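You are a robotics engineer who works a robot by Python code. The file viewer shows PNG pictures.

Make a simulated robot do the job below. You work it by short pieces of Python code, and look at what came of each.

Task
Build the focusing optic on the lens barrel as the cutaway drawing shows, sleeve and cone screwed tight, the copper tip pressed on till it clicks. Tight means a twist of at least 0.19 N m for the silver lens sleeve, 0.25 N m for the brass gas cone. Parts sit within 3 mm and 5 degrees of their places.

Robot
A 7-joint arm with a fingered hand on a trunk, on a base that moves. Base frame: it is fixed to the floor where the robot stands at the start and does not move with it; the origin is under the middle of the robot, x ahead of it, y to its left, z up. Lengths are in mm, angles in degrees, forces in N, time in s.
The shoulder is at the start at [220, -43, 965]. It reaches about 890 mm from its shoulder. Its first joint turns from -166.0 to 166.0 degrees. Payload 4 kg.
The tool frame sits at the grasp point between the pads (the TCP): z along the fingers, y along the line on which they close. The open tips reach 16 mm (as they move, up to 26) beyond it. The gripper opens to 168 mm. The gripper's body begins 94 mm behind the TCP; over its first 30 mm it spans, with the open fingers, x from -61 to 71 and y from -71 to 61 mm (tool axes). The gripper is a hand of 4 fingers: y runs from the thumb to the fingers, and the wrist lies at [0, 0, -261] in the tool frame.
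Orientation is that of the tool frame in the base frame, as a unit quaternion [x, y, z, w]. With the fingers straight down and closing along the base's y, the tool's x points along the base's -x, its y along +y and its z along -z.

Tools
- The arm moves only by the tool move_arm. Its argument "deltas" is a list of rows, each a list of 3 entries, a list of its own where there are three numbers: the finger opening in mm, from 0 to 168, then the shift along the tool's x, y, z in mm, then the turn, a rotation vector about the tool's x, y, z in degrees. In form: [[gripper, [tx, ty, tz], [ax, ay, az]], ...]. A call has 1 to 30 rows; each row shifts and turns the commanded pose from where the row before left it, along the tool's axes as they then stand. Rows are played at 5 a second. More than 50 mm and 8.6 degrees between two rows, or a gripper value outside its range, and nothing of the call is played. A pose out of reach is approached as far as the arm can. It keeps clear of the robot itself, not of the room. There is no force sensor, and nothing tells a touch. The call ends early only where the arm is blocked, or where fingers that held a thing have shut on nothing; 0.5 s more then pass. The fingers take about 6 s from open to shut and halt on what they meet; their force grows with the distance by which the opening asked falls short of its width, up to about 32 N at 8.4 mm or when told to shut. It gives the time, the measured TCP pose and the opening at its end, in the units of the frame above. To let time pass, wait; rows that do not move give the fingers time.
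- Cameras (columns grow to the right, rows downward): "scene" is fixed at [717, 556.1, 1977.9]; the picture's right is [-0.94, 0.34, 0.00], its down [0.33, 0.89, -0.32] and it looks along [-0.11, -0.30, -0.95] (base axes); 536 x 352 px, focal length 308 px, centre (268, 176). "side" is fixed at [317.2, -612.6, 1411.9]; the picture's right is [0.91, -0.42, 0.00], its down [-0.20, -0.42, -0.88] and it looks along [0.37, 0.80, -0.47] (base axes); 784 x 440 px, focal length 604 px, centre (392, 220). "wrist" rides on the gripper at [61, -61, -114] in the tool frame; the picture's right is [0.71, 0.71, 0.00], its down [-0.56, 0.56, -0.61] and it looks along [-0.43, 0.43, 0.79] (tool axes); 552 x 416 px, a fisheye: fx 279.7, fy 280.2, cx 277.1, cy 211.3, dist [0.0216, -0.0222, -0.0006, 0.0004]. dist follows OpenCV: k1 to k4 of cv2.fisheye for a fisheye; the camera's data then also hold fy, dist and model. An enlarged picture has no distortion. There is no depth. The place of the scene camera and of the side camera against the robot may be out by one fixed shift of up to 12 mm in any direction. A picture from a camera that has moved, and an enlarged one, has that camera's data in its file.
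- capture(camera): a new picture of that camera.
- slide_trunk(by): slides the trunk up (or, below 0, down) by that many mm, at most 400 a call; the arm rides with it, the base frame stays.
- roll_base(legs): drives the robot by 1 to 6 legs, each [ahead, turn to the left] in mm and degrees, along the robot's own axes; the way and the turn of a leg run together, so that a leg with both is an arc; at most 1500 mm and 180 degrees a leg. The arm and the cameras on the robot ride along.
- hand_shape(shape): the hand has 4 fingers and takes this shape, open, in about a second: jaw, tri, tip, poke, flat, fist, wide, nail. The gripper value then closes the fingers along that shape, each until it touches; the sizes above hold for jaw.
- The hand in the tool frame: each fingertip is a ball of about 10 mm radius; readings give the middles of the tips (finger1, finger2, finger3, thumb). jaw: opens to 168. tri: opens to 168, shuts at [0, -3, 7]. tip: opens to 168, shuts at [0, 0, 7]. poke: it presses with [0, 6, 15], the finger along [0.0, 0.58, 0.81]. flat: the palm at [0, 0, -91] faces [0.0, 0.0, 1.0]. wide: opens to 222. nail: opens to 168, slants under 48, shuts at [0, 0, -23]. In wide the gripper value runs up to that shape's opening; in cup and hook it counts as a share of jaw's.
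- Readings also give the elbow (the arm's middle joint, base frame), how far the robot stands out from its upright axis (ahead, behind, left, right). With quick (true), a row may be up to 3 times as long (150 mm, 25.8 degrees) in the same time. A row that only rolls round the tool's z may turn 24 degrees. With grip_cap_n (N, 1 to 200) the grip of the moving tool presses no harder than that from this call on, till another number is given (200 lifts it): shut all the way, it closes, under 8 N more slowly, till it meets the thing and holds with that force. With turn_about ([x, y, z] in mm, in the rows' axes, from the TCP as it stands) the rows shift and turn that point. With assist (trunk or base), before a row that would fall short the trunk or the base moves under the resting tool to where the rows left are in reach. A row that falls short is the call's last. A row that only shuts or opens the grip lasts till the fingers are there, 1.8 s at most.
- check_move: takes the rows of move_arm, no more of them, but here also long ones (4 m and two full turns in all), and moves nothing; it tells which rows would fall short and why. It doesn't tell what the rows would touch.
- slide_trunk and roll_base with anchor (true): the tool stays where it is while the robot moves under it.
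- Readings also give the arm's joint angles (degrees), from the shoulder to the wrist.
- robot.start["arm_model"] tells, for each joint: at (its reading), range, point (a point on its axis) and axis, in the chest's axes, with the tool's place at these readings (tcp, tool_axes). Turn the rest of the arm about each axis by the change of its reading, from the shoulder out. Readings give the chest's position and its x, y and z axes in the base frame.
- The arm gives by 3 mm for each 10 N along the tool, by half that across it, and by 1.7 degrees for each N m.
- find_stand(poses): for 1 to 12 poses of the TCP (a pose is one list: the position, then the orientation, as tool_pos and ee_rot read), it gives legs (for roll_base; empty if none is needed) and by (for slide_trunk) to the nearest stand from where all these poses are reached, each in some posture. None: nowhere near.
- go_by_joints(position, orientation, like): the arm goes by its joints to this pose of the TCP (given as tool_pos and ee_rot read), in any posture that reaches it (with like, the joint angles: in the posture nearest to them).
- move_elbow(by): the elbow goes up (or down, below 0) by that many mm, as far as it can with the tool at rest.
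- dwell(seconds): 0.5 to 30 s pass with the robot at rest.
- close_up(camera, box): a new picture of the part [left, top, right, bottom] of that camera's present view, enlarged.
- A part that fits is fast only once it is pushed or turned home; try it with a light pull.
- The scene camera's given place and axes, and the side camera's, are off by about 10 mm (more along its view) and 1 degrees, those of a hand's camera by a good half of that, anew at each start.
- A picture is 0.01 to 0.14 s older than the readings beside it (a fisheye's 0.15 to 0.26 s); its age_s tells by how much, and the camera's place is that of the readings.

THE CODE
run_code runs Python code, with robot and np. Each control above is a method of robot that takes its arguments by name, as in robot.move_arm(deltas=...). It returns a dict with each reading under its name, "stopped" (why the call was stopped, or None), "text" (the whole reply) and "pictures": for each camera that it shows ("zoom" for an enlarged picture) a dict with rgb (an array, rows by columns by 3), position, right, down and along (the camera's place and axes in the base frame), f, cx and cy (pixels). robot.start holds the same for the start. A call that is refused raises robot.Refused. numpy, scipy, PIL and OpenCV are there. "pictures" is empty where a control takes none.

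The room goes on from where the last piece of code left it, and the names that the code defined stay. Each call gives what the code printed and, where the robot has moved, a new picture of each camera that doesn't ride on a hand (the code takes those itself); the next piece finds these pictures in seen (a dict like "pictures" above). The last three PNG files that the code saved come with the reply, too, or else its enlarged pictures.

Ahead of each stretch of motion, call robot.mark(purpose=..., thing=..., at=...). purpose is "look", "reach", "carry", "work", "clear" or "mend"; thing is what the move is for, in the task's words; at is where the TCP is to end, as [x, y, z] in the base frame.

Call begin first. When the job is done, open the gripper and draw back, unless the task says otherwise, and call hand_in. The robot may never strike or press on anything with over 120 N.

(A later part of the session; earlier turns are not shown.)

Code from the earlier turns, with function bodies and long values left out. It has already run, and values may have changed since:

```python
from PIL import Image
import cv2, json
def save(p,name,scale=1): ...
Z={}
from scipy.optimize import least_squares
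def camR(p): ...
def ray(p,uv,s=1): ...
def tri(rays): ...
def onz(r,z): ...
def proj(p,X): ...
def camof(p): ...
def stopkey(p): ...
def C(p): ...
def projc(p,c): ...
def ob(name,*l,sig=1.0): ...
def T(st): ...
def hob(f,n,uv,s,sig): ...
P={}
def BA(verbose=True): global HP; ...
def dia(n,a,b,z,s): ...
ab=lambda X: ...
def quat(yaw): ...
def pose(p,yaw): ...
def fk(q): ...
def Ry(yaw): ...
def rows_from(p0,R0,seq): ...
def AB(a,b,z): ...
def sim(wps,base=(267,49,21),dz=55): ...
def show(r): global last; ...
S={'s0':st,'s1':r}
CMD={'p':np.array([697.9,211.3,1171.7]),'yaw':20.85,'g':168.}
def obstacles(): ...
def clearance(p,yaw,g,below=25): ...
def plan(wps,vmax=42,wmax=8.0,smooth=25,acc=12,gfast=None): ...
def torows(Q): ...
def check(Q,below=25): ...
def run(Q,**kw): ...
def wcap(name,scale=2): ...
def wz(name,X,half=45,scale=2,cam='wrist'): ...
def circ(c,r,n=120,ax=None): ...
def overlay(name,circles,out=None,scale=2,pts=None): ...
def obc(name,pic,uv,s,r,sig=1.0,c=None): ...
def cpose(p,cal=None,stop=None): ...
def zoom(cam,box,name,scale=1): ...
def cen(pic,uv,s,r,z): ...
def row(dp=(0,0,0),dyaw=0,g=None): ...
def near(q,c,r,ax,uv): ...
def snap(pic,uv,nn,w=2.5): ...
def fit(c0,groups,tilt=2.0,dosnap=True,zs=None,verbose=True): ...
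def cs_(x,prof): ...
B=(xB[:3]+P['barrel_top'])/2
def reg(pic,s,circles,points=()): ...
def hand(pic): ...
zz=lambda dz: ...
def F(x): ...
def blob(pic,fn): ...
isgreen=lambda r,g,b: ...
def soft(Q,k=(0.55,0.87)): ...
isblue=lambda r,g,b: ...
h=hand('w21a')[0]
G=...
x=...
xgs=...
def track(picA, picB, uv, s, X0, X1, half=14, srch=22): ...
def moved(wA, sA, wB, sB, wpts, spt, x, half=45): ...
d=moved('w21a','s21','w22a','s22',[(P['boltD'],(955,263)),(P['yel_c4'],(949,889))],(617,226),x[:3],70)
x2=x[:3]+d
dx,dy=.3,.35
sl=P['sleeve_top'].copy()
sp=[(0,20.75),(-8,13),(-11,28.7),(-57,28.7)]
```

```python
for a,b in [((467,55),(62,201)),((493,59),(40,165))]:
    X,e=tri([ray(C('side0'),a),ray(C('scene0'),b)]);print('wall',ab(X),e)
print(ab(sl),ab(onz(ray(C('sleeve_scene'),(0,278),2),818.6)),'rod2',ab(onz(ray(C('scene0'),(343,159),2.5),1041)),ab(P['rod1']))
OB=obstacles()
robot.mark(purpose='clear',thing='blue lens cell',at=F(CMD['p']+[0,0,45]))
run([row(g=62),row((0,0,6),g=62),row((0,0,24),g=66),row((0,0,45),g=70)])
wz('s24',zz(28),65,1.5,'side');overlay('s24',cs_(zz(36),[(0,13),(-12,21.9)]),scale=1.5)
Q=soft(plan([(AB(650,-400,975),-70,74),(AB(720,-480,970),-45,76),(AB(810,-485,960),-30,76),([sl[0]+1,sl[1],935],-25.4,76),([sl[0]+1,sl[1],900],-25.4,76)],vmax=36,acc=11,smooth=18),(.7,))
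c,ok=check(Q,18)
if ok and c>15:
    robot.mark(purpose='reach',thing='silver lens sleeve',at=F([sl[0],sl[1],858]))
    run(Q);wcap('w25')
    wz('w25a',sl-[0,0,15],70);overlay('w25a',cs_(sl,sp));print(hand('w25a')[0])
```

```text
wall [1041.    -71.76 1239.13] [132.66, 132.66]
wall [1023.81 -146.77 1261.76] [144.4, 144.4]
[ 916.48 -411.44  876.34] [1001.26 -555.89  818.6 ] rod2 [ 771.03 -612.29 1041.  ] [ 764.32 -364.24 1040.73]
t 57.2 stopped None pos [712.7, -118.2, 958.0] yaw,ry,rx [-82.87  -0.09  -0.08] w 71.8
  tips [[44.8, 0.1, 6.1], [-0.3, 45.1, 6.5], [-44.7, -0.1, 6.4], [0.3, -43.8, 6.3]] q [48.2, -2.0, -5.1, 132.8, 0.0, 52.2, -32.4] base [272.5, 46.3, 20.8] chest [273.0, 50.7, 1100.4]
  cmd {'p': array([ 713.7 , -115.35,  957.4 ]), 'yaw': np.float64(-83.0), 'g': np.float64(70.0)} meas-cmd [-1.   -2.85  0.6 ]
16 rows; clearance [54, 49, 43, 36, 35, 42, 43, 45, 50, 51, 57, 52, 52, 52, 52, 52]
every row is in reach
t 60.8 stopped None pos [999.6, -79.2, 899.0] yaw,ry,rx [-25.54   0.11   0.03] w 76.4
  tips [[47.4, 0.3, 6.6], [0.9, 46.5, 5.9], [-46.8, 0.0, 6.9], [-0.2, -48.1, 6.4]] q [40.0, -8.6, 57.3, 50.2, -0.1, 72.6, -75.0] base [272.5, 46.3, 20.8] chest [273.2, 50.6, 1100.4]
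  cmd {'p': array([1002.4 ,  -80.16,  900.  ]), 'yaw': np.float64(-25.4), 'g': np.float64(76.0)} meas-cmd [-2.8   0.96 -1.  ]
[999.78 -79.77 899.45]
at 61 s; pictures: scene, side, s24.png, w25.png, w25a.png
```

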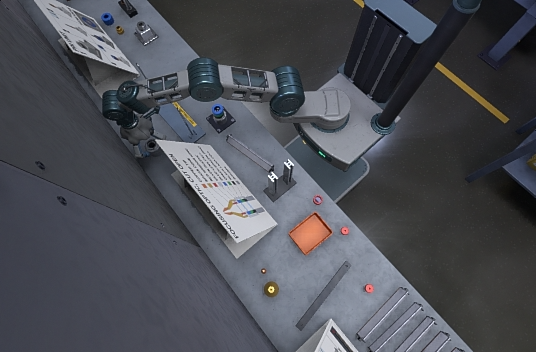

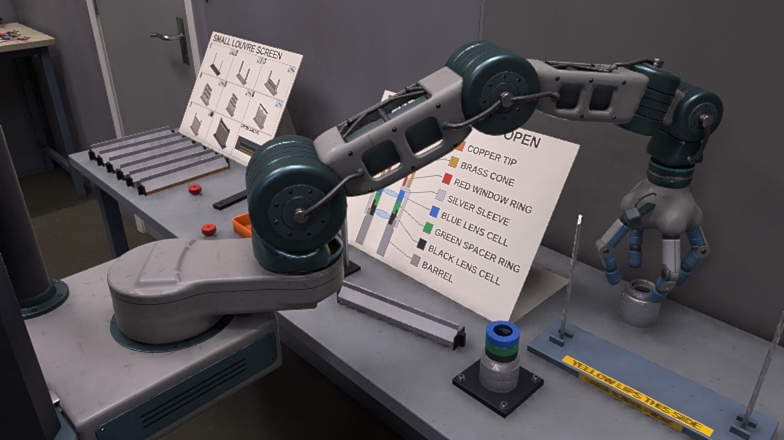

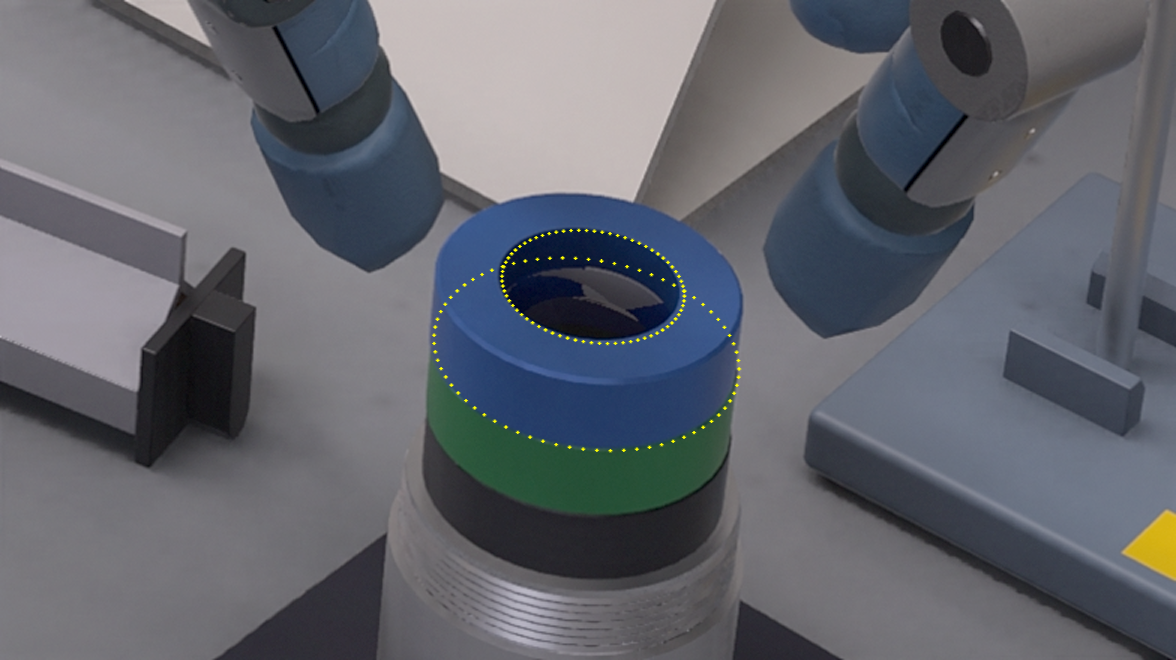

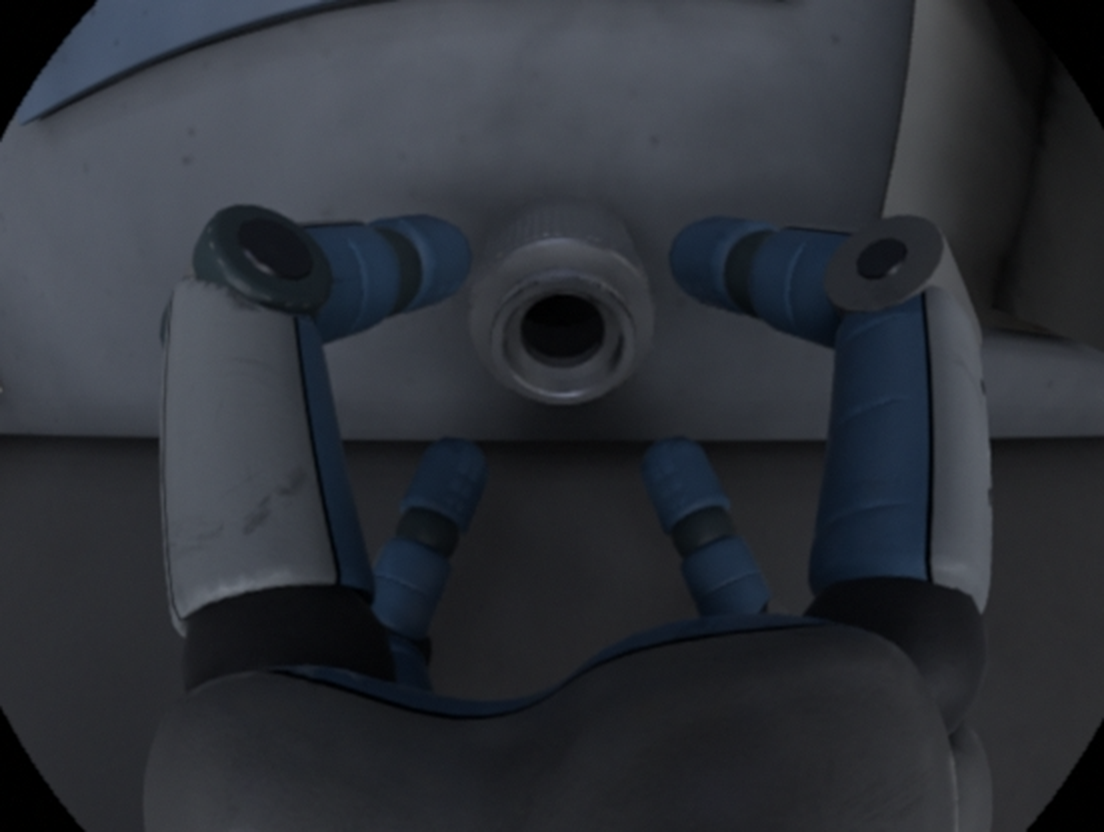

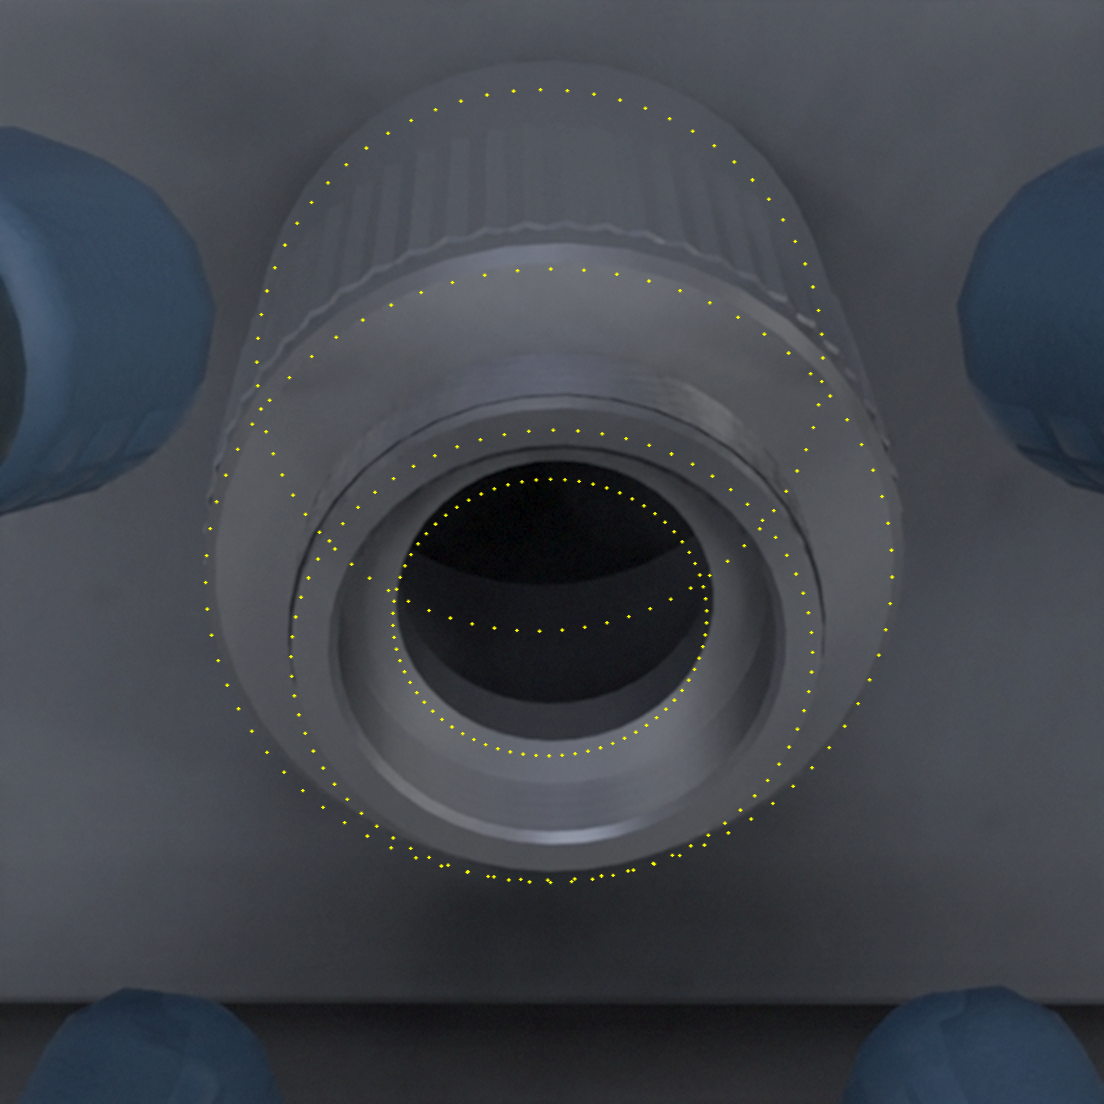

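```python
h,_=hand('w25a');c=cen('w25a',(556,601),2,13,868.8);print(c,h)
tg=np.r_[CMD['p'][:2]+(c[:2]-h[:2])+[-.5,0],858.5];print(tg)
run(plan([(tg,-25.4,72)],vmax=14,acc=7))
wz('w26a',sl-[0,0,15],90);overlay('w26a',cs_(sl,sp[:3]),scale=1.5);print(hand('w26a')[0])
```

```text
[999.55 -80.32 868.8 ] [999.78 -79.77 899.45]
[1001.66  -80.7   858.5 ]
t 62.1 stopped None pos [1000.5, -82.4, 857.5] yaw,ry,rx [-25.54   0.11   0.03] w 72.3
  tips [[46.5, -1.0, 5.4], [0.2, 45.3, 6.1], [-46.7, 1.0, 7.8], [0.5, -45.3, 6.4]] q [40.2, -8.6, 60.8, 52.1, -0.1, 67.2, -75.3] base [272.5, 46.3, 20.8] chest [273.2, 50.6, 1100.4]
  cmd {'p': array([1001.66,  -80.7 ,  858.5 ]), 'yaw': np.float64(-25.4), 'g': np.float64(72.0)} meas-cmd [-1.16 -1.7  -1.  ]
[1000.29  -82.83  856.75]
at 62 s; pictures: scene, side, w26a.png
```

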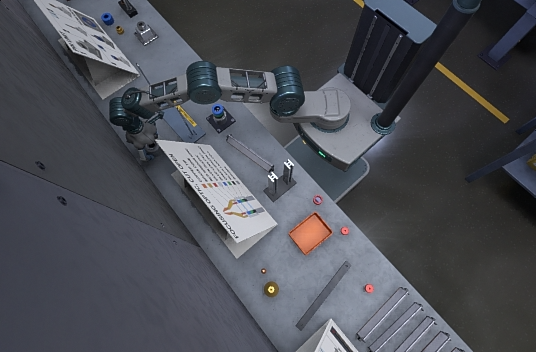

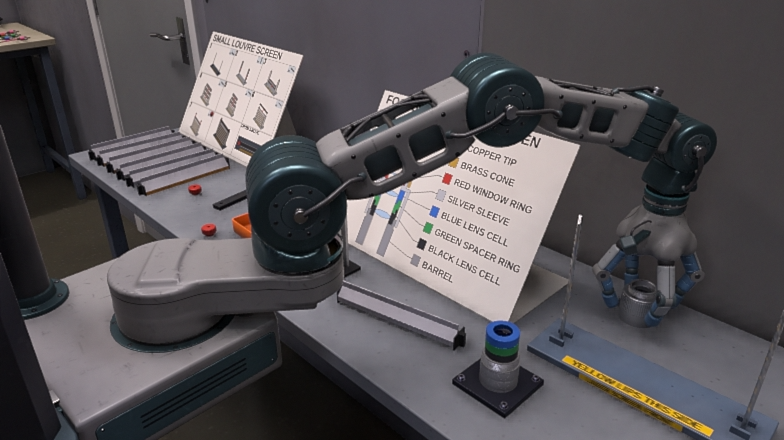

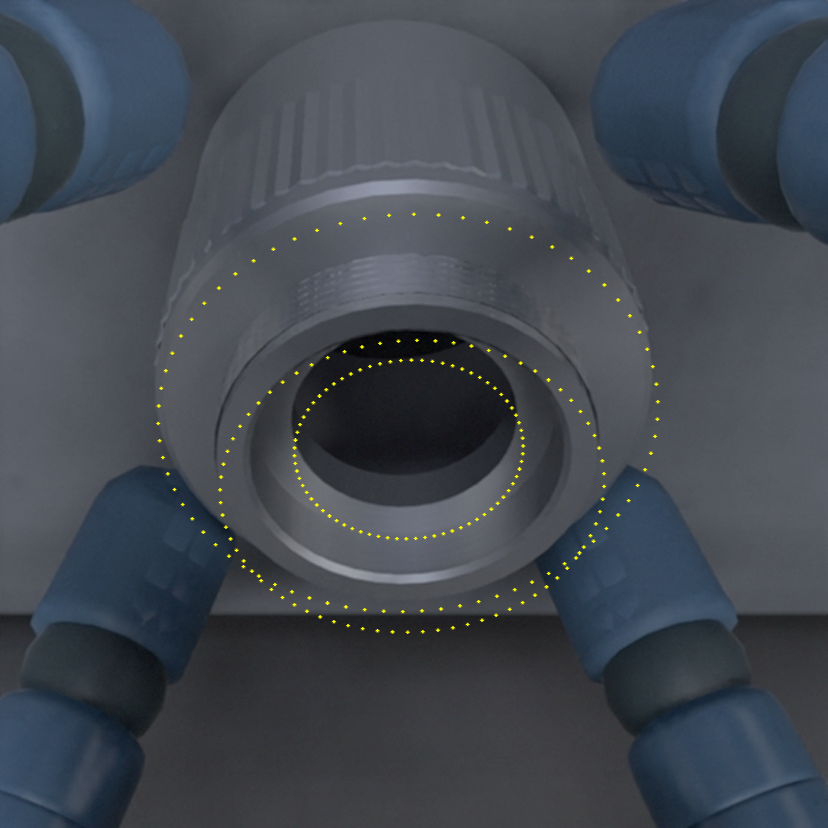

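```python
h,_=hand('w26a')
G=[('w26a',1.5,-8,13,[(293,418),(517,416),(404,506),(330,482),(478,481)]),('w26a',1.5,-14,13,[(403,474),(340,458),(466,457)]),('w26a',1.5,-58,28.7,[(396,19),(310,41),(480,39),(240,96),(550,96)])]
x=fit(sl,G,tilt=.01);print(x[:3]-h)
d=x[:2]-h[:2]
assert np.abs(d).max()<3.5
run([row((d[0]*.8,d[1]*.8,0),g=66),row((d[0]*.8,d[1]*.8,0),g=46)],grip_cap_n=18)
wz('w27a',sl-[0,0,15],90,1.5);wz('s27',sl-[0,0,20],65,1.5,'side')
```

```text
fit [999.19 -81.42 873.29   0.     0.  ] sd [0.11 0.09 0.18 0.01 0.01] res [ 0.6  0.7 -0.1 -0.1 -0.  -0.1 -0.2  0.2 -0.7 -0.2  0.   0.7 -0.   0.   0.  -0. ]
[-1.1   1.41 16.55]
t 63.2 stopped None pos [1000.6, -80.5, 858.3] yaw,ry,rx [-25.54  -0.03   0.11] w 59.1
  tips [[35.3, 0.0, 5.0], [-0.1, 35.0, 5.0], [-35.4, 0.5, 5.4], [-0.3, -35.7, 4.8]] q [40.2, -8.7, 60.5, 52.7, -0.1, 66.8, -75.0] base [272.5, 46.3, 20.8] chest [273.2, 50.6, 1100.4]
  cmd {'p': array([1000.78,  -79.58,  858.5 ]), 'yaw': np.float64(-25.4), 'g': np.float64(46.0)} meas-cmd [-0.18 -0.92 -0.2 ]
at 63 s; pictures: scene, side, w27a.png, s27.png
```

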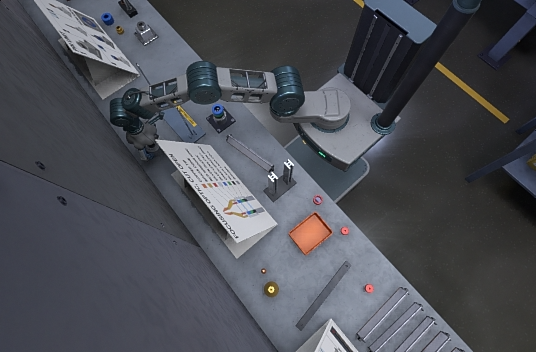

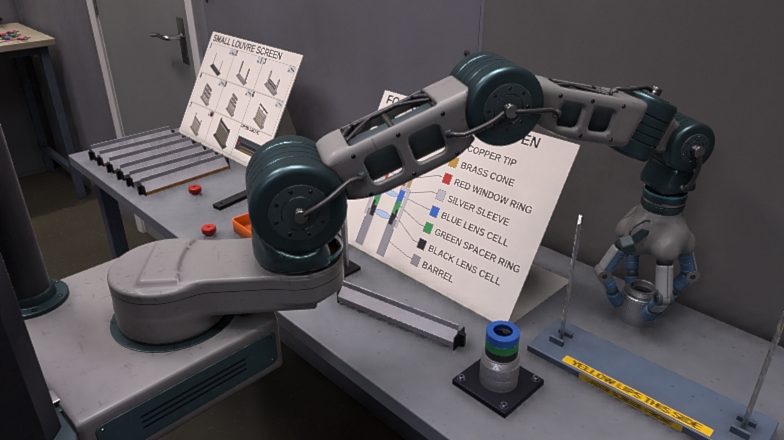

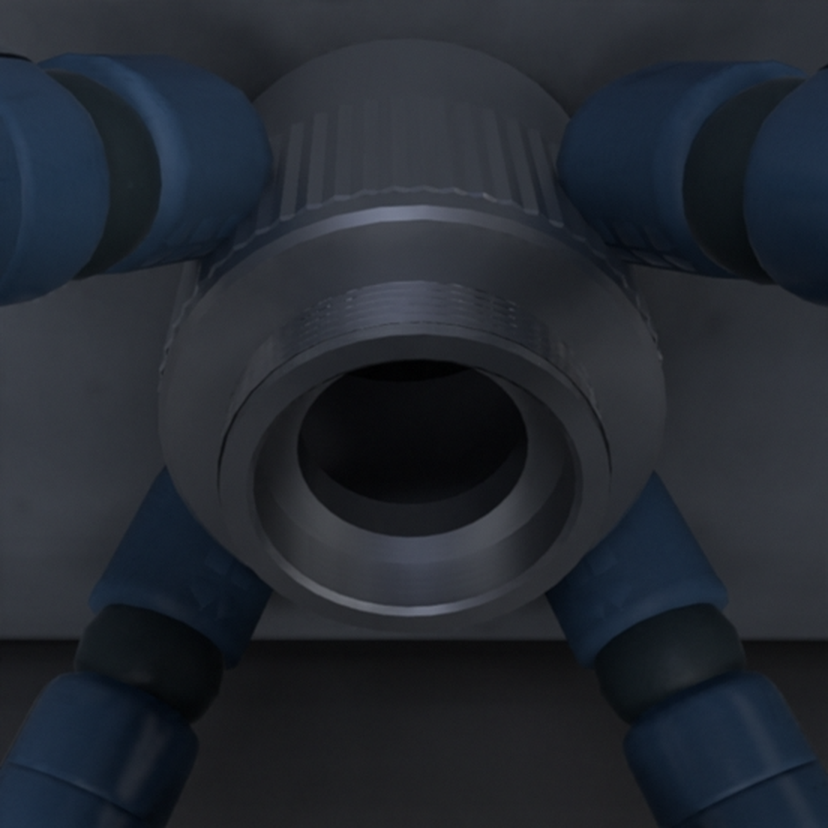

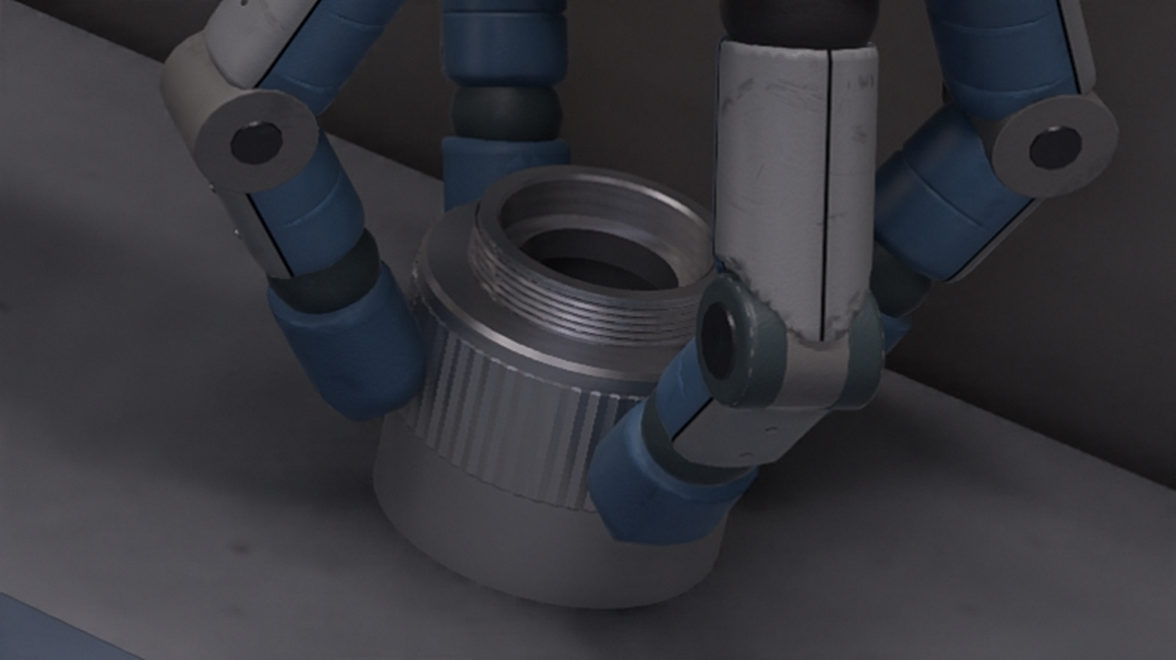

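```python
Q=soft(plan([(CMD['p']+[-2,0,55],-25.4,46),(AB(810,-485,955),-10,46),(AB(710,-480,975),10,46),(AB(648,-400,985),32,46),([713.9,-115.7,982],46,46),([713.9,-115.7,958],48,46)],vmax=36,acc=10,smooth=14),(.7,))
c,ok=check(Q,42);print(Q[-7:])
if ok and c>15:
    robot.mark(purpose='carry',thing='silver lens sleeve',at=F(zz(40)))
    run(Q)
    wz('w28a',zz(45),100);wz('s28',zz(45),75,1.5,'side');wz('c28',zz(45),45,2,'scene');h=hand('w28a')[0];print(h)
```

```text
18 rows; clearance [50, 50, 49, 53, 54, 50, 51, 45, 44, 49, 43, 42, 47, 52, 56, 56, 56, 57]
every row is in reach
[[ 772.85 -177.5   981.69   24.72   46.  ]
 [ 746.29 -158.28  984.19   32.14   46.  ]
 [ 727.97 -135.7   983.26   39.61   46.  ]
 [ 716.99 -120.1   977.38   45.     46.  ]
 [ 714.19 -116.12  963.58   47.4    46.  ]
 [ 713.99 -115.82  959.67   47.82   46.  ]
 [ 713.9  -115.7   958.     48.     46.  ]]
t 67.3 stopped None pos [713.8, -117.2, 956.0] yaw,ry,rx [48.01  0.1  -0.05] w 60.0
  tips [[35.3, 0.0, 5.0], [-0.1, 35.0, 5.0], [-35.0, -0.2, 5.9], [-0.3, -35.7, 4.8]] q [69.7, -36.3, -0.5, 128.0, 0.2, 52.5, -150.8] base [272.5, 46.3, 20.8] chest [273.2, 50.6, 1100.4]
  cmd {'p': array([ 713.9, -115.7,  958. ]), 'yaw': np.float64(48.0), 'g': np.float64(46.0)} meas-cmd [-0.1 -1.5 -2. ]
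[ 714.49 -116.99  956.38]
at 67 s; pictures: scene, side, w28a.png, s28.png, c28.png
```

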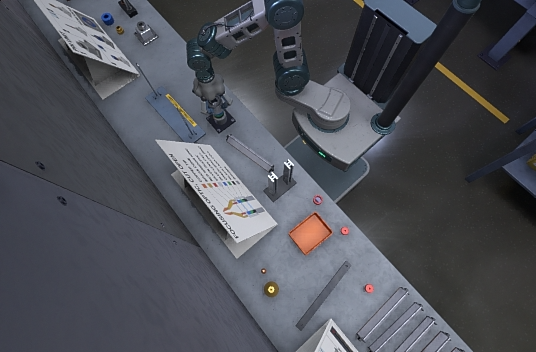

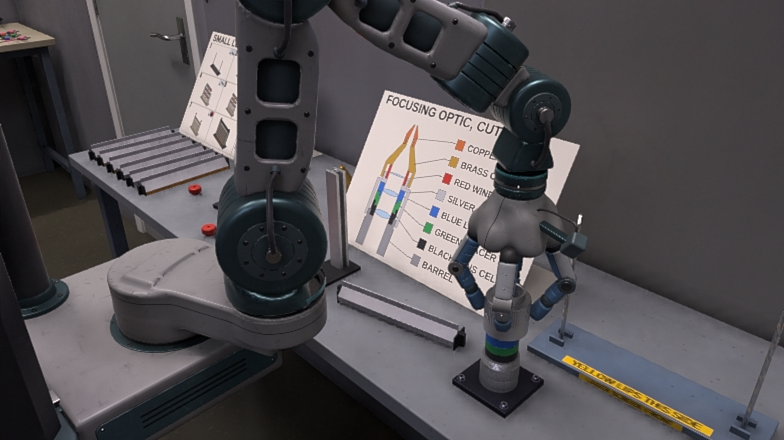

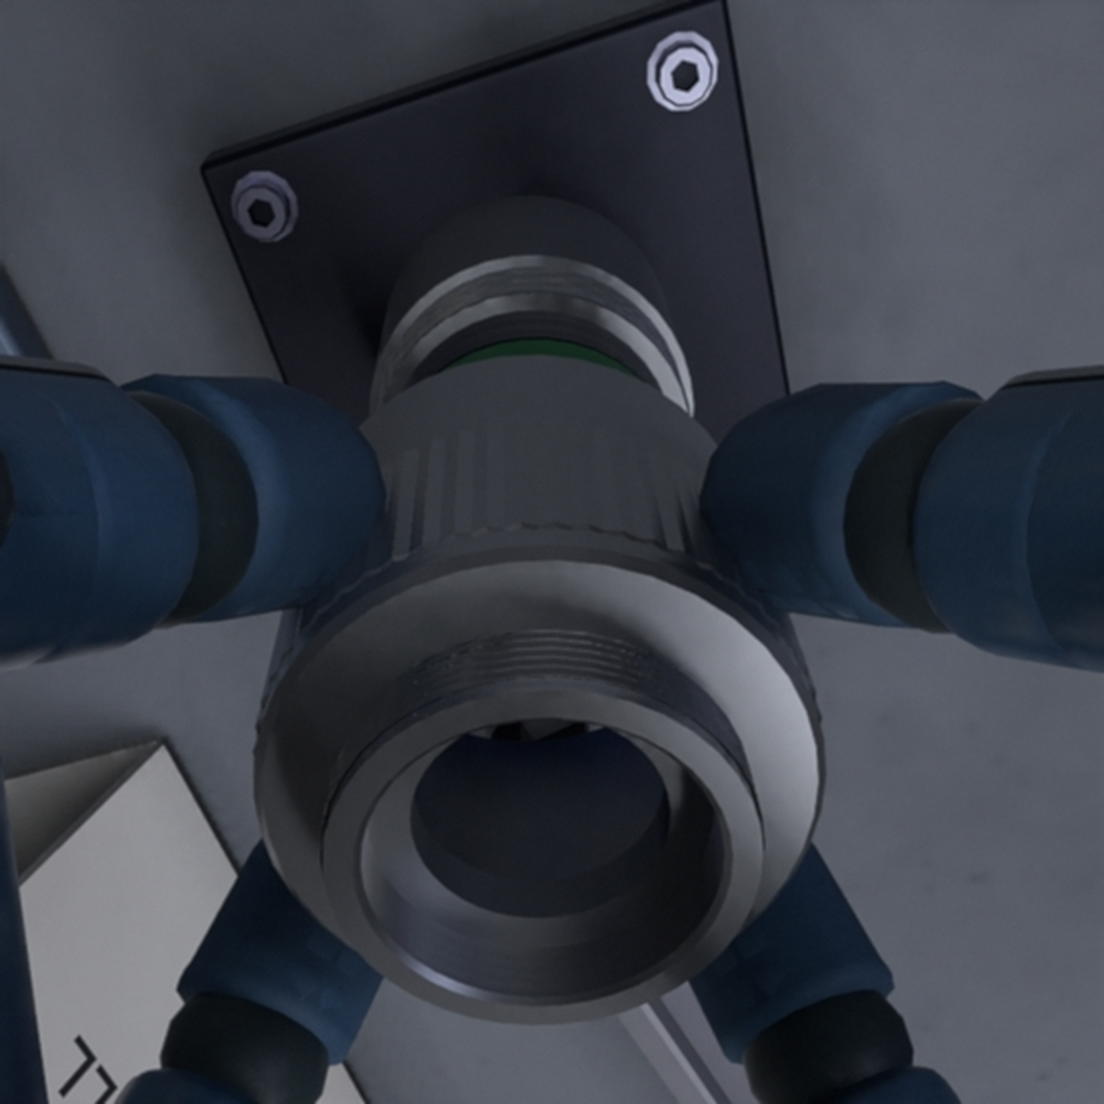

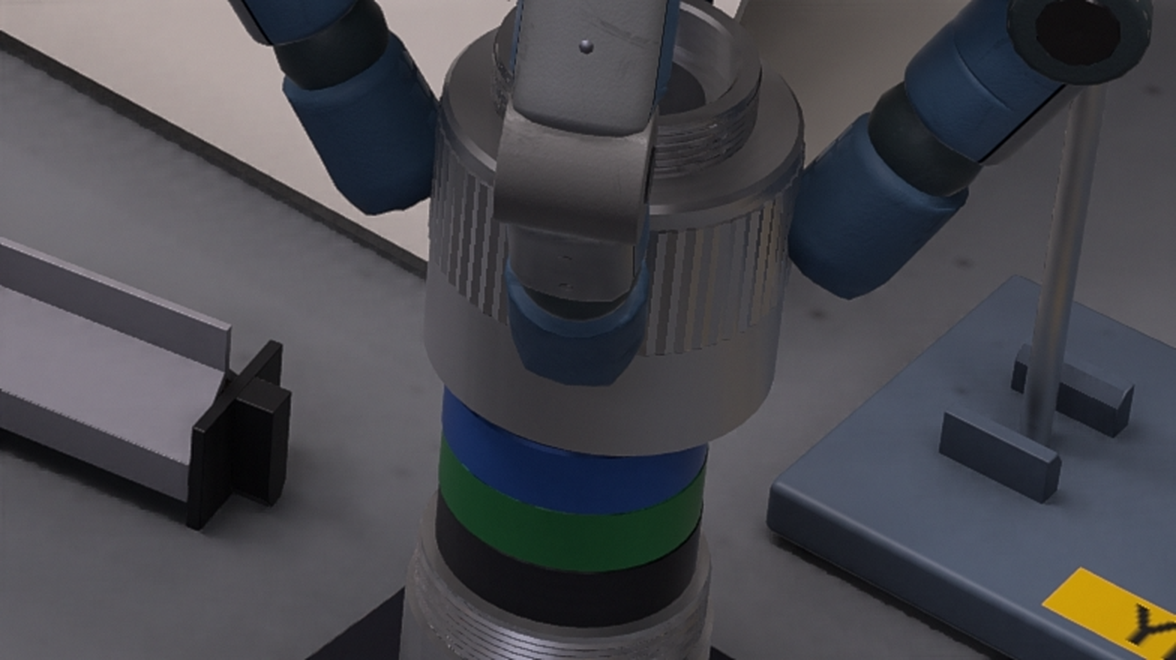

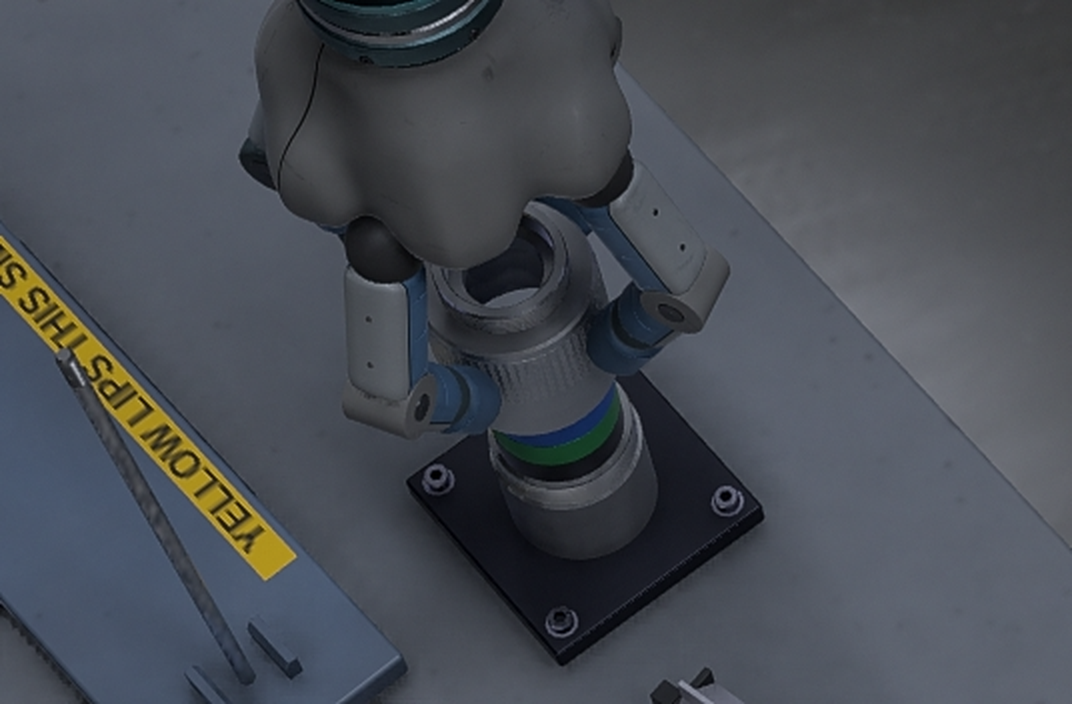

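```python
reg('w28a',2,[(zz(-12),26,[(536,255),(470,267),(600,268),(410,312),(660,316)]),(zz(-47),26,[(530,195),(470,209),(590,209)])],[(P['boltB'],(685,76)),(P['boltC'],(261,212))])
h=hand('w28a')[0];print(h)
G=[('w28a',2,-8,13,[(411,815),(669,812),(540,916),(450,884),(630,884)]),('w28a',2,-58,28.7,[(538,355),(450,368),(620,369),(380,412),(700,425)]),('w28a',2,-11,28.7,[(254,778),(825,768)]),
   ('s28',1.5,-58,28.7,[(425,340),(774,375),(620,456),(530,440),(460,402),(720,438)]),('s28',1.5,-11,28.7,[(441,100),(804,130),(470,43),(785,82)]),
   ('c28',2,-58,28.7,[(525,434),(570,423),(600,398)]),('c28',2,-8,13,[(466,278),(544,268)])]
for t in (.01,2): x=fit(h+[0,0,18],G,tilt=t);print(cs_(x,[(-58,1)])[0][0]-B)
sp=[(0,20.75),(-8,13),(-11,28.7),(-58,28.7)]
overlay('s28',cs_(x,sp),scale=1.5)
```

```text
reg [ 0.06  0.15  0.19 -0.04  0.01  0.08] [ 0.1  0.3 -0.   0.4 -0.7 -0.   2.7 -0.3  1.1  0.6  0.6  0.3  0.1  0.3  0.3 -0.3  0.   0.6]
[ 714.4  -116.68  956.38]
fit [ 714.55 -117.18  976.24   -0.     -0.  ] sd [0.07 0.11 0.14 0.01 0.01] res [ 0.3  0.1 -2.3 -1.5 -2.1 -0.5 -0.9 -0.6 -0.6 -0.7 -0.6  1.9 -0.1 -0.5 -0.3 -0.2 -0.6 -0.1 -2.5  0.5 -1.1 -1.3 -0.6 -0.7 -0.3  0.4  0.2 -0.1 -0.   0. ]
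[ 1.66 -0.86 42.16]
fit [ 714.56 -116.09  976.03   -1.35    0.02] sd [0.11 0.26 0.15 0.3  0.17] res [ 0.3 -0.5 -0.9  0.  -0.9 -0.1 -0.4 -0.1 -0.1 -0.  -0.9  1.  -0.2  0.2 -0.9 -0.4 -0.1 -0.6 -0.5 -1.5 -0.7 -2.  -0.3 -0.4 -0.1  0.1  0.5 -0.4  0.   0. ]
[ 1.64 -1.14 41.96]
at 67 s; pictures: s28.png
```

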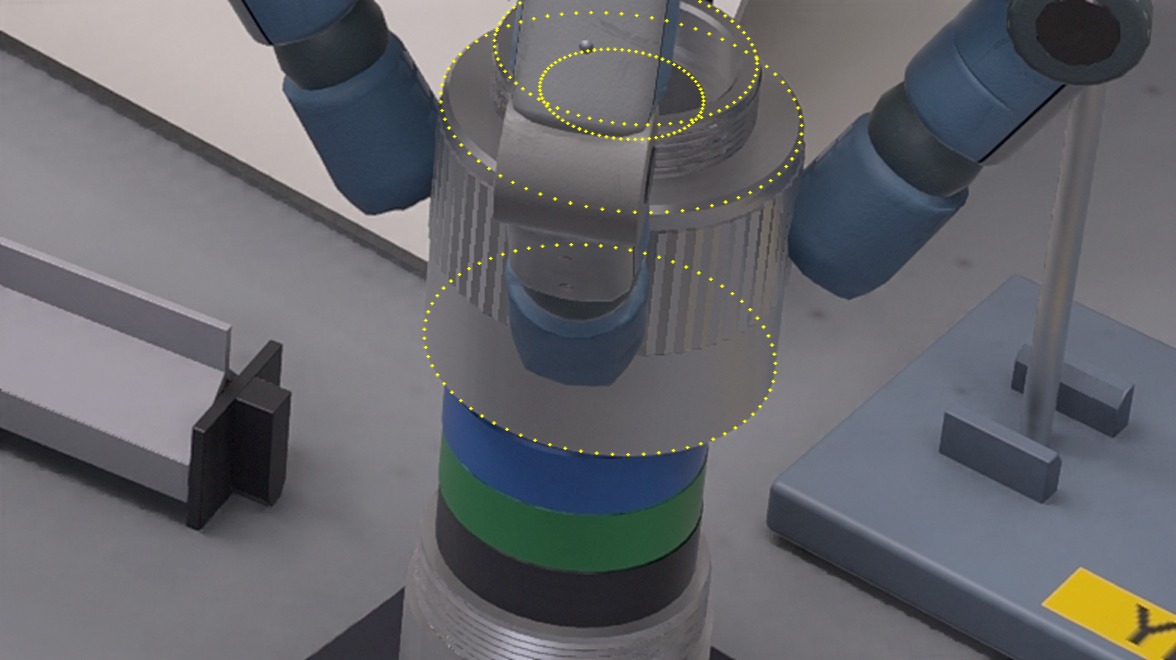

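```python
xs=x.copy();dx,dy=-1.4,.9
run([row((dx*.8,dy*.8,-2))]+[row((dx,dy,-z)) for z in (6,13,21,29,35,38.5)])
def keepbox(name,old,cam):
    pass
wz('w29a',zz(10),100);wz('s29',zz(20),75,1.5,'side');wz('c29',zz(45),45,2,'scene');h=hand('w29a')[0];print(h)
xp=xs+[dx,dy,-38.5,0,0]
overlay('s29',cs_(xp,sp[2:]),scale=1.5)
```

```text
t 69.3 stopped None pos [711.8, -115.5, 917.9] yaw,ry,rx [48.16  0.   -0.  ] w 59.6
  tips [[35.3, 0.0, 5.0], [-0.1, 35.0, 5.0], [-35.0, -0.2, 5.9], [-0.3, -35.7, 4.8]] q [69.8, -36.4, 4.1, 131.6, 0.2, 44.3, -150.9] base [272.5, 46.3, 20.8] chest [273.1, 50.6, 1100.4]
  cmd {'p': array([ 712.5, -114.8,  919.5]), 'yaw': np.float64(48.0), 'g': np.float64(46.0)} meas-cmd [-0.7 -0.7 -1.6]
[ 711.83 -115.41  918.56]
at 69 s; pictures: scene, side, w29a.png, c29.png, s29.png
```

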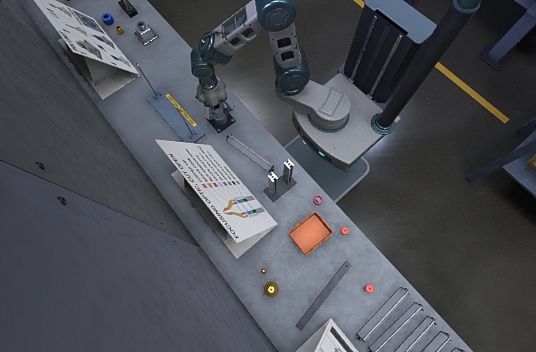

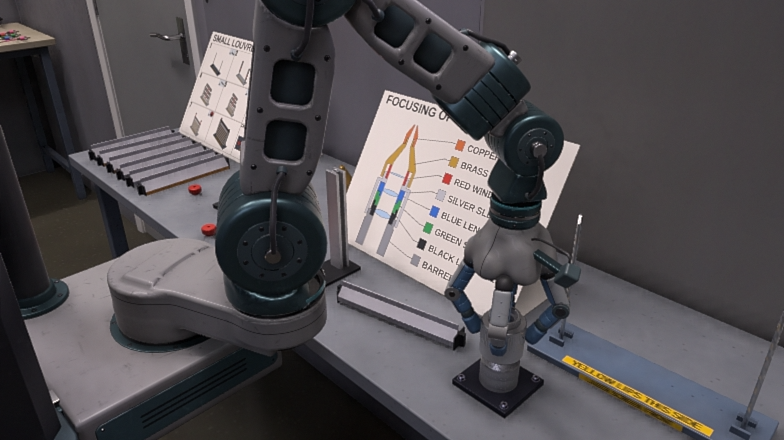

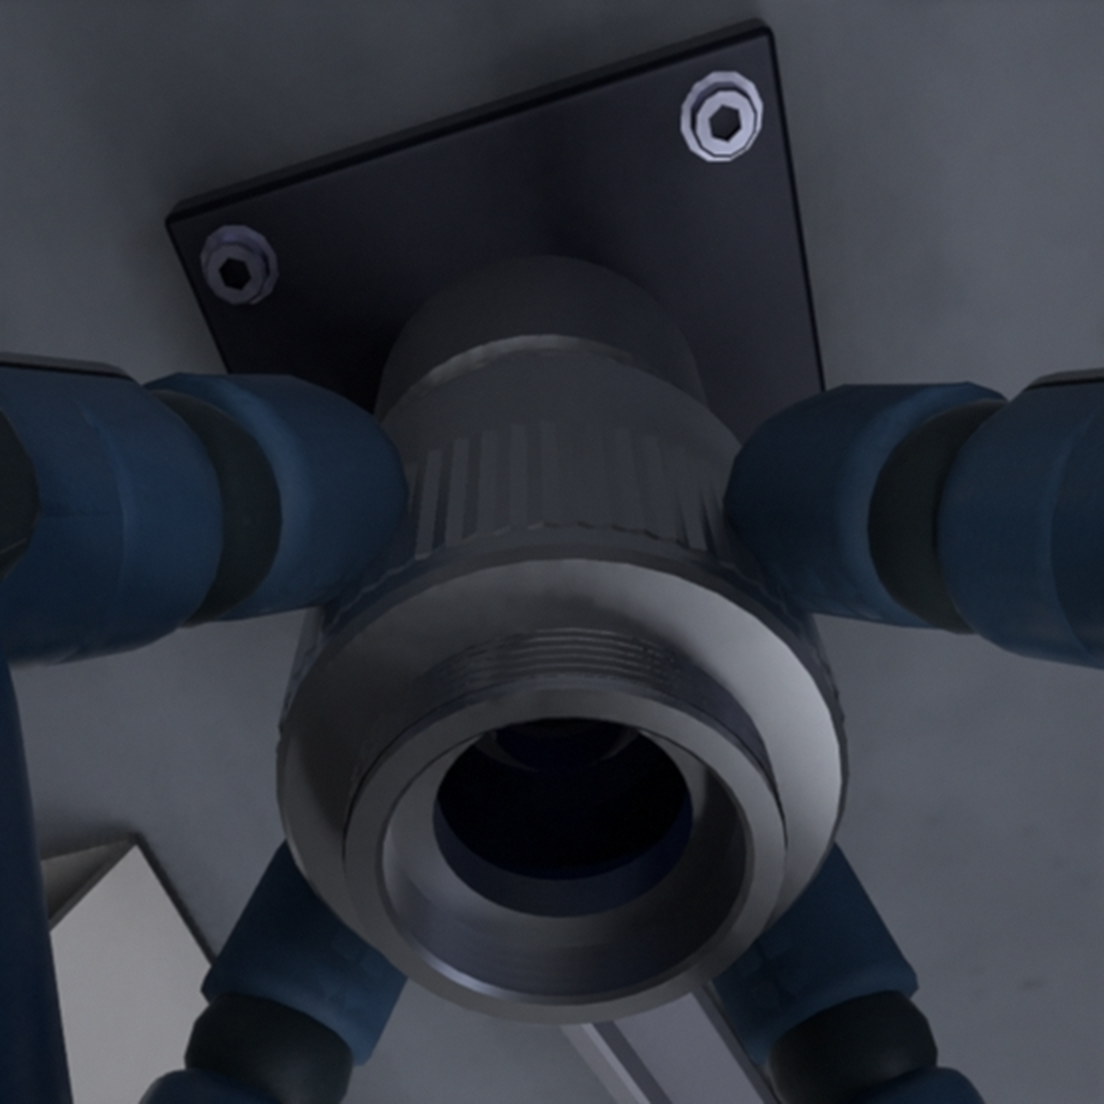

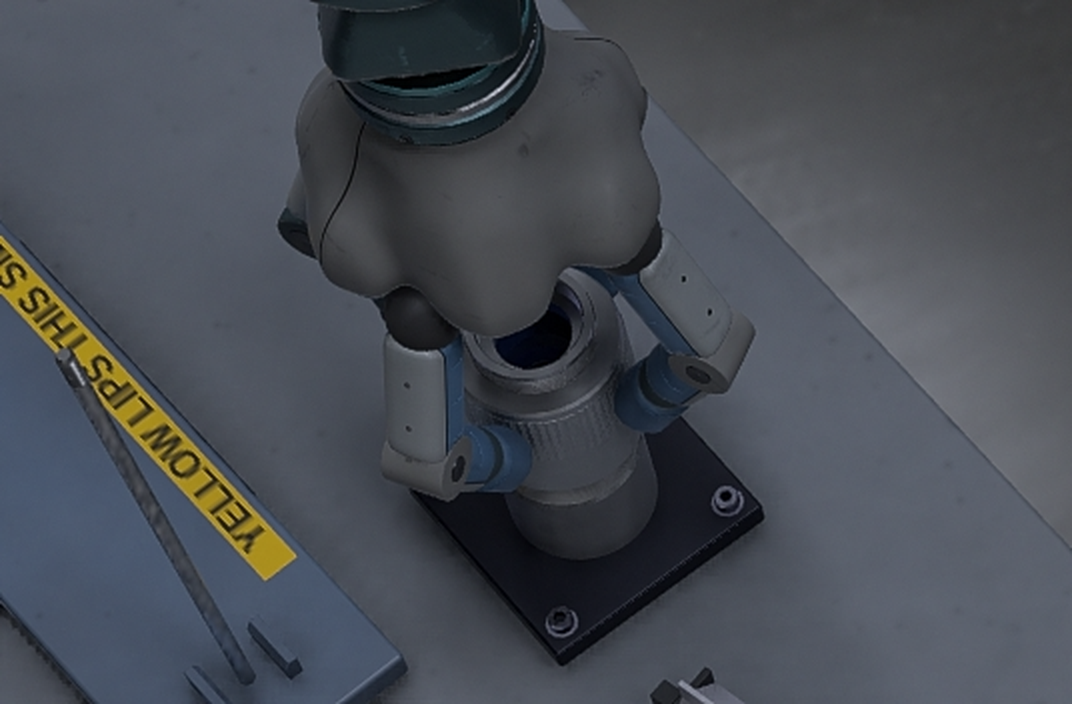

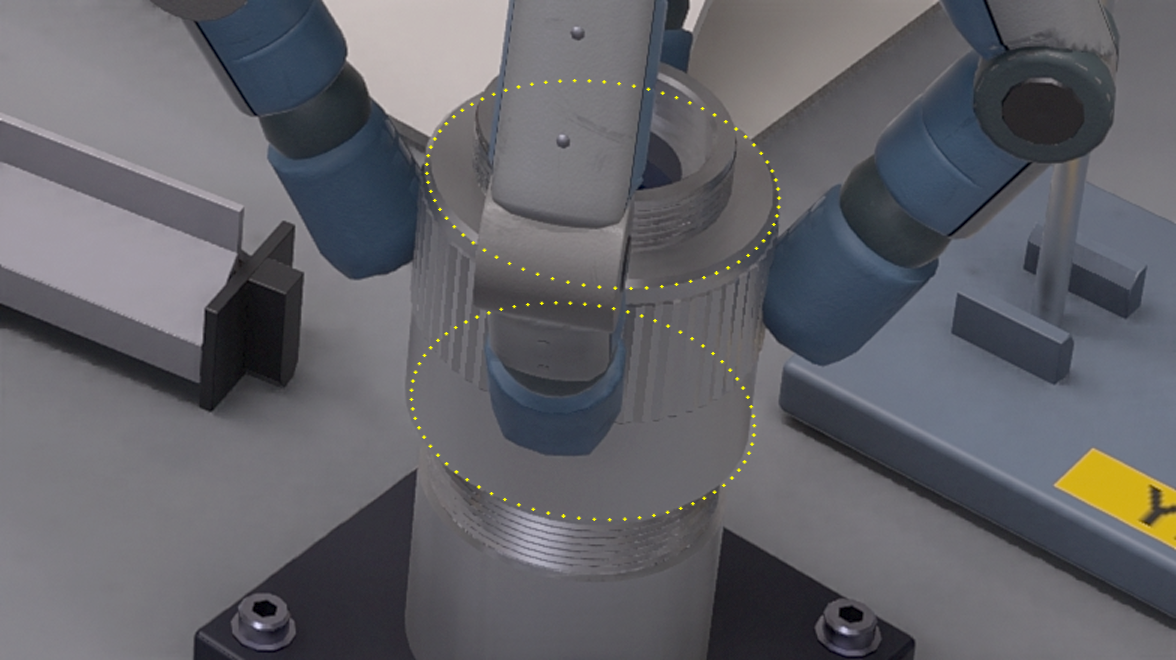

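```python
reg('w29a',2,[(zz(-12),26,[(548,334),(480,346),(615,347),(430,374)]),(zz(-47),26,[(543,255),(470,273),(620,275)])],[(P['boltB'],(726,123)),(P['boltC'],(235,273))])
h=hand('w29a')[0];print(h)
G=[('w29a',2,-8,13,[(434,815),(692,812),(563,916),(473,884),(653,884)]),('w29a',2,-58,28.7,[(560,349),(470,364),(640,366),(705,408)]),('w29a',2,-11,28.7,[(277,778),(848,768)]),
   ('s29',1.5,-58,28.7,[(407,400),(750,435),(600,519),(520,507),(450,474),(700,500)]),('s29',1.5,-11,28.7,[(777,205),(450,115),(757,150)])]
for t in (.01,2): x=fit(h+[0,0,19.5],G,tilt=t);o=cs_(x,[(-58,1)])[0][0]-B;print(o)
assert np.abs(o[:2]).max()<1.5
dx,dy=-o[0]*.8,-o[1]*.8
robot.mark(purpose='work',thing='silver lens sleeve',at=F(zz(37)))
run([row((dx,dy,-1.5)),row((dx,dy,-3.5)),row((dx,dy,-o[2]-2.0))])
wz('s30',zz(20),75,1.5,'side');overlay('s30',[(zz(-1),28.7)],scale=1.5)
```

```text
reg [ 0.06 -0.36 -0.39  0.04  0.01 -0.01] [-0.1  0.3  0.3  0.3  0.   0.7 -0.2  0.8  0.1 -0.2  1.2  0.1 -0.6 -0.6  0.3  0.1 -0.1]
[ 711.78 -116.01  918.59]
fit [ 712.05 -116.69  938.78   -0.      0.  ] sd [0.08 0.15 0.2  0.01 0.01] res [ 0.1  0.8 -1.3 -0.8 -1.  -4.1 -3.8 -0.4 -0.9 -0.5  2.6 -1.1  0.5  0.1 -3.3 -0.8 -0.1  0.3 -1.3 -0.7 -0.1  0.1  0. ]
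[-0.85 -0.37  4.7 ]
fit [ 712.23 -116.06  938.65   -0.86    0.47] sd [0.11 0.29 0.19 0.34 0.22] res [ 0.7 -0.1 -0.6  0.1 -0.6 -3.6 -3.6  0.4  0.3 -0.3  1.8 -0.5  0.3 -0.1 -3.3 -0.3 -0.1 -0.6 -1.  -1.3 -0.3  0.1  0. ]
[-1.14 -0.62  4.57]
t 70.4 stopped None pos [714.0, -113.2, 914.4] yaw,ry,rx [48.16  0.06 -0.15] w 59.7
  tips [[34.9, -0.5, 5.5], [-0.1, 35.0, 5.0], [-35.0, -0.2, 5.9], [-0.3, -35.7, 4.8]] q [69.4, -36.3, 5.2, 131.5, 0.3, 43.3, -150.7] base [272.5, 46.3, 20.8] chest [272.9, 50.7, 1100.5]
  cmd {'p': array([ 713.41, -114.31,  912.93]), 'yaw': np.float64(48.0), 'g': np.float64(46.0)} meas-cmd [0.59 1.11 1.47]
at 70 s; pictures: scene, side, s30.png
```

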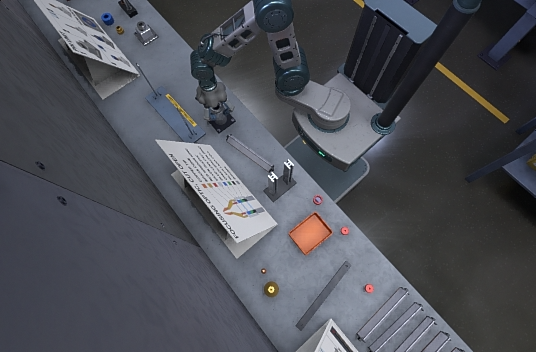

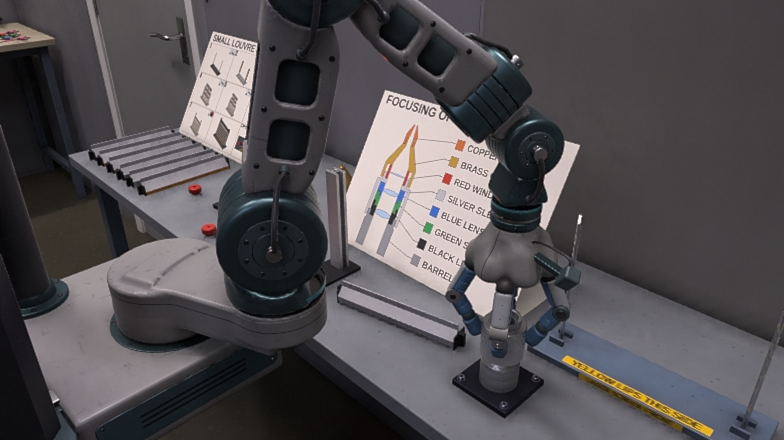

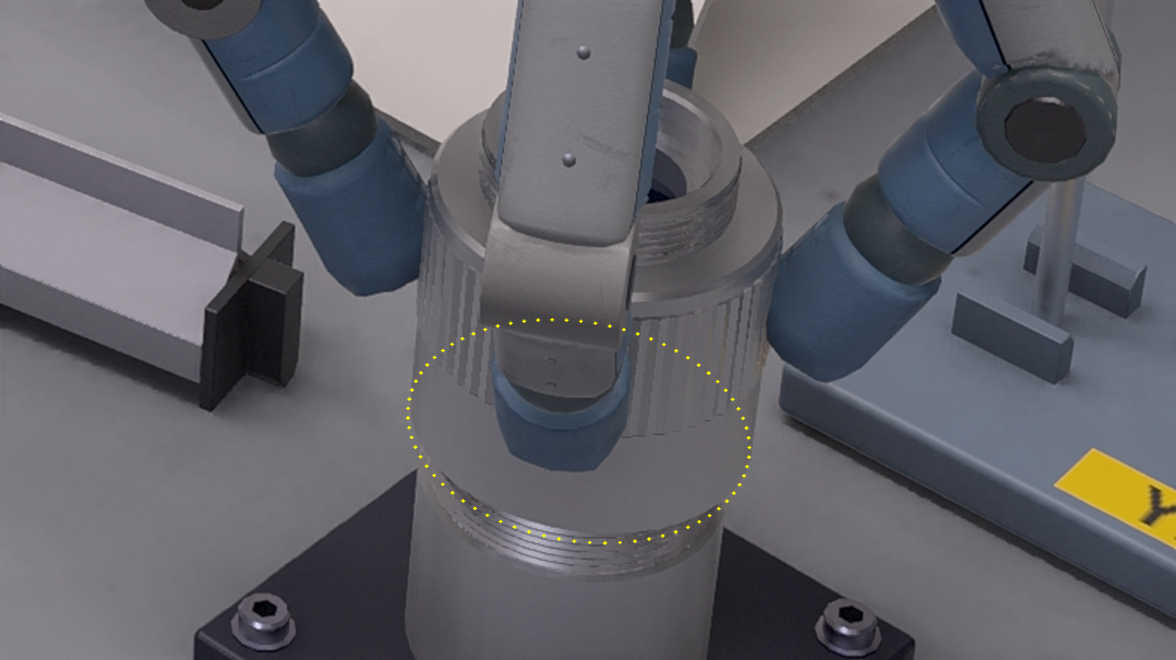

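```python
wz('w30a',zz(10),100);wz('c30',zz(45),45,2,'scene');overlay('c30',[(zz(0),28.7),(zz(50),13)])
overlay('w30a',[])
im=np.asarray(Z['s30']['rgb']).astype(float)[60:400,250:550];im=np.clip((im-40)*3,0,255).astype(np.uint8);Image.fromarray(cv2.resize(im,None,fx=3,fy=3,interpolation=cv2.INTER_CUBIC)).save('s30c.png')
```

```text
at 70 s; pictures: c30.png, w30a.png, s30c.png
```

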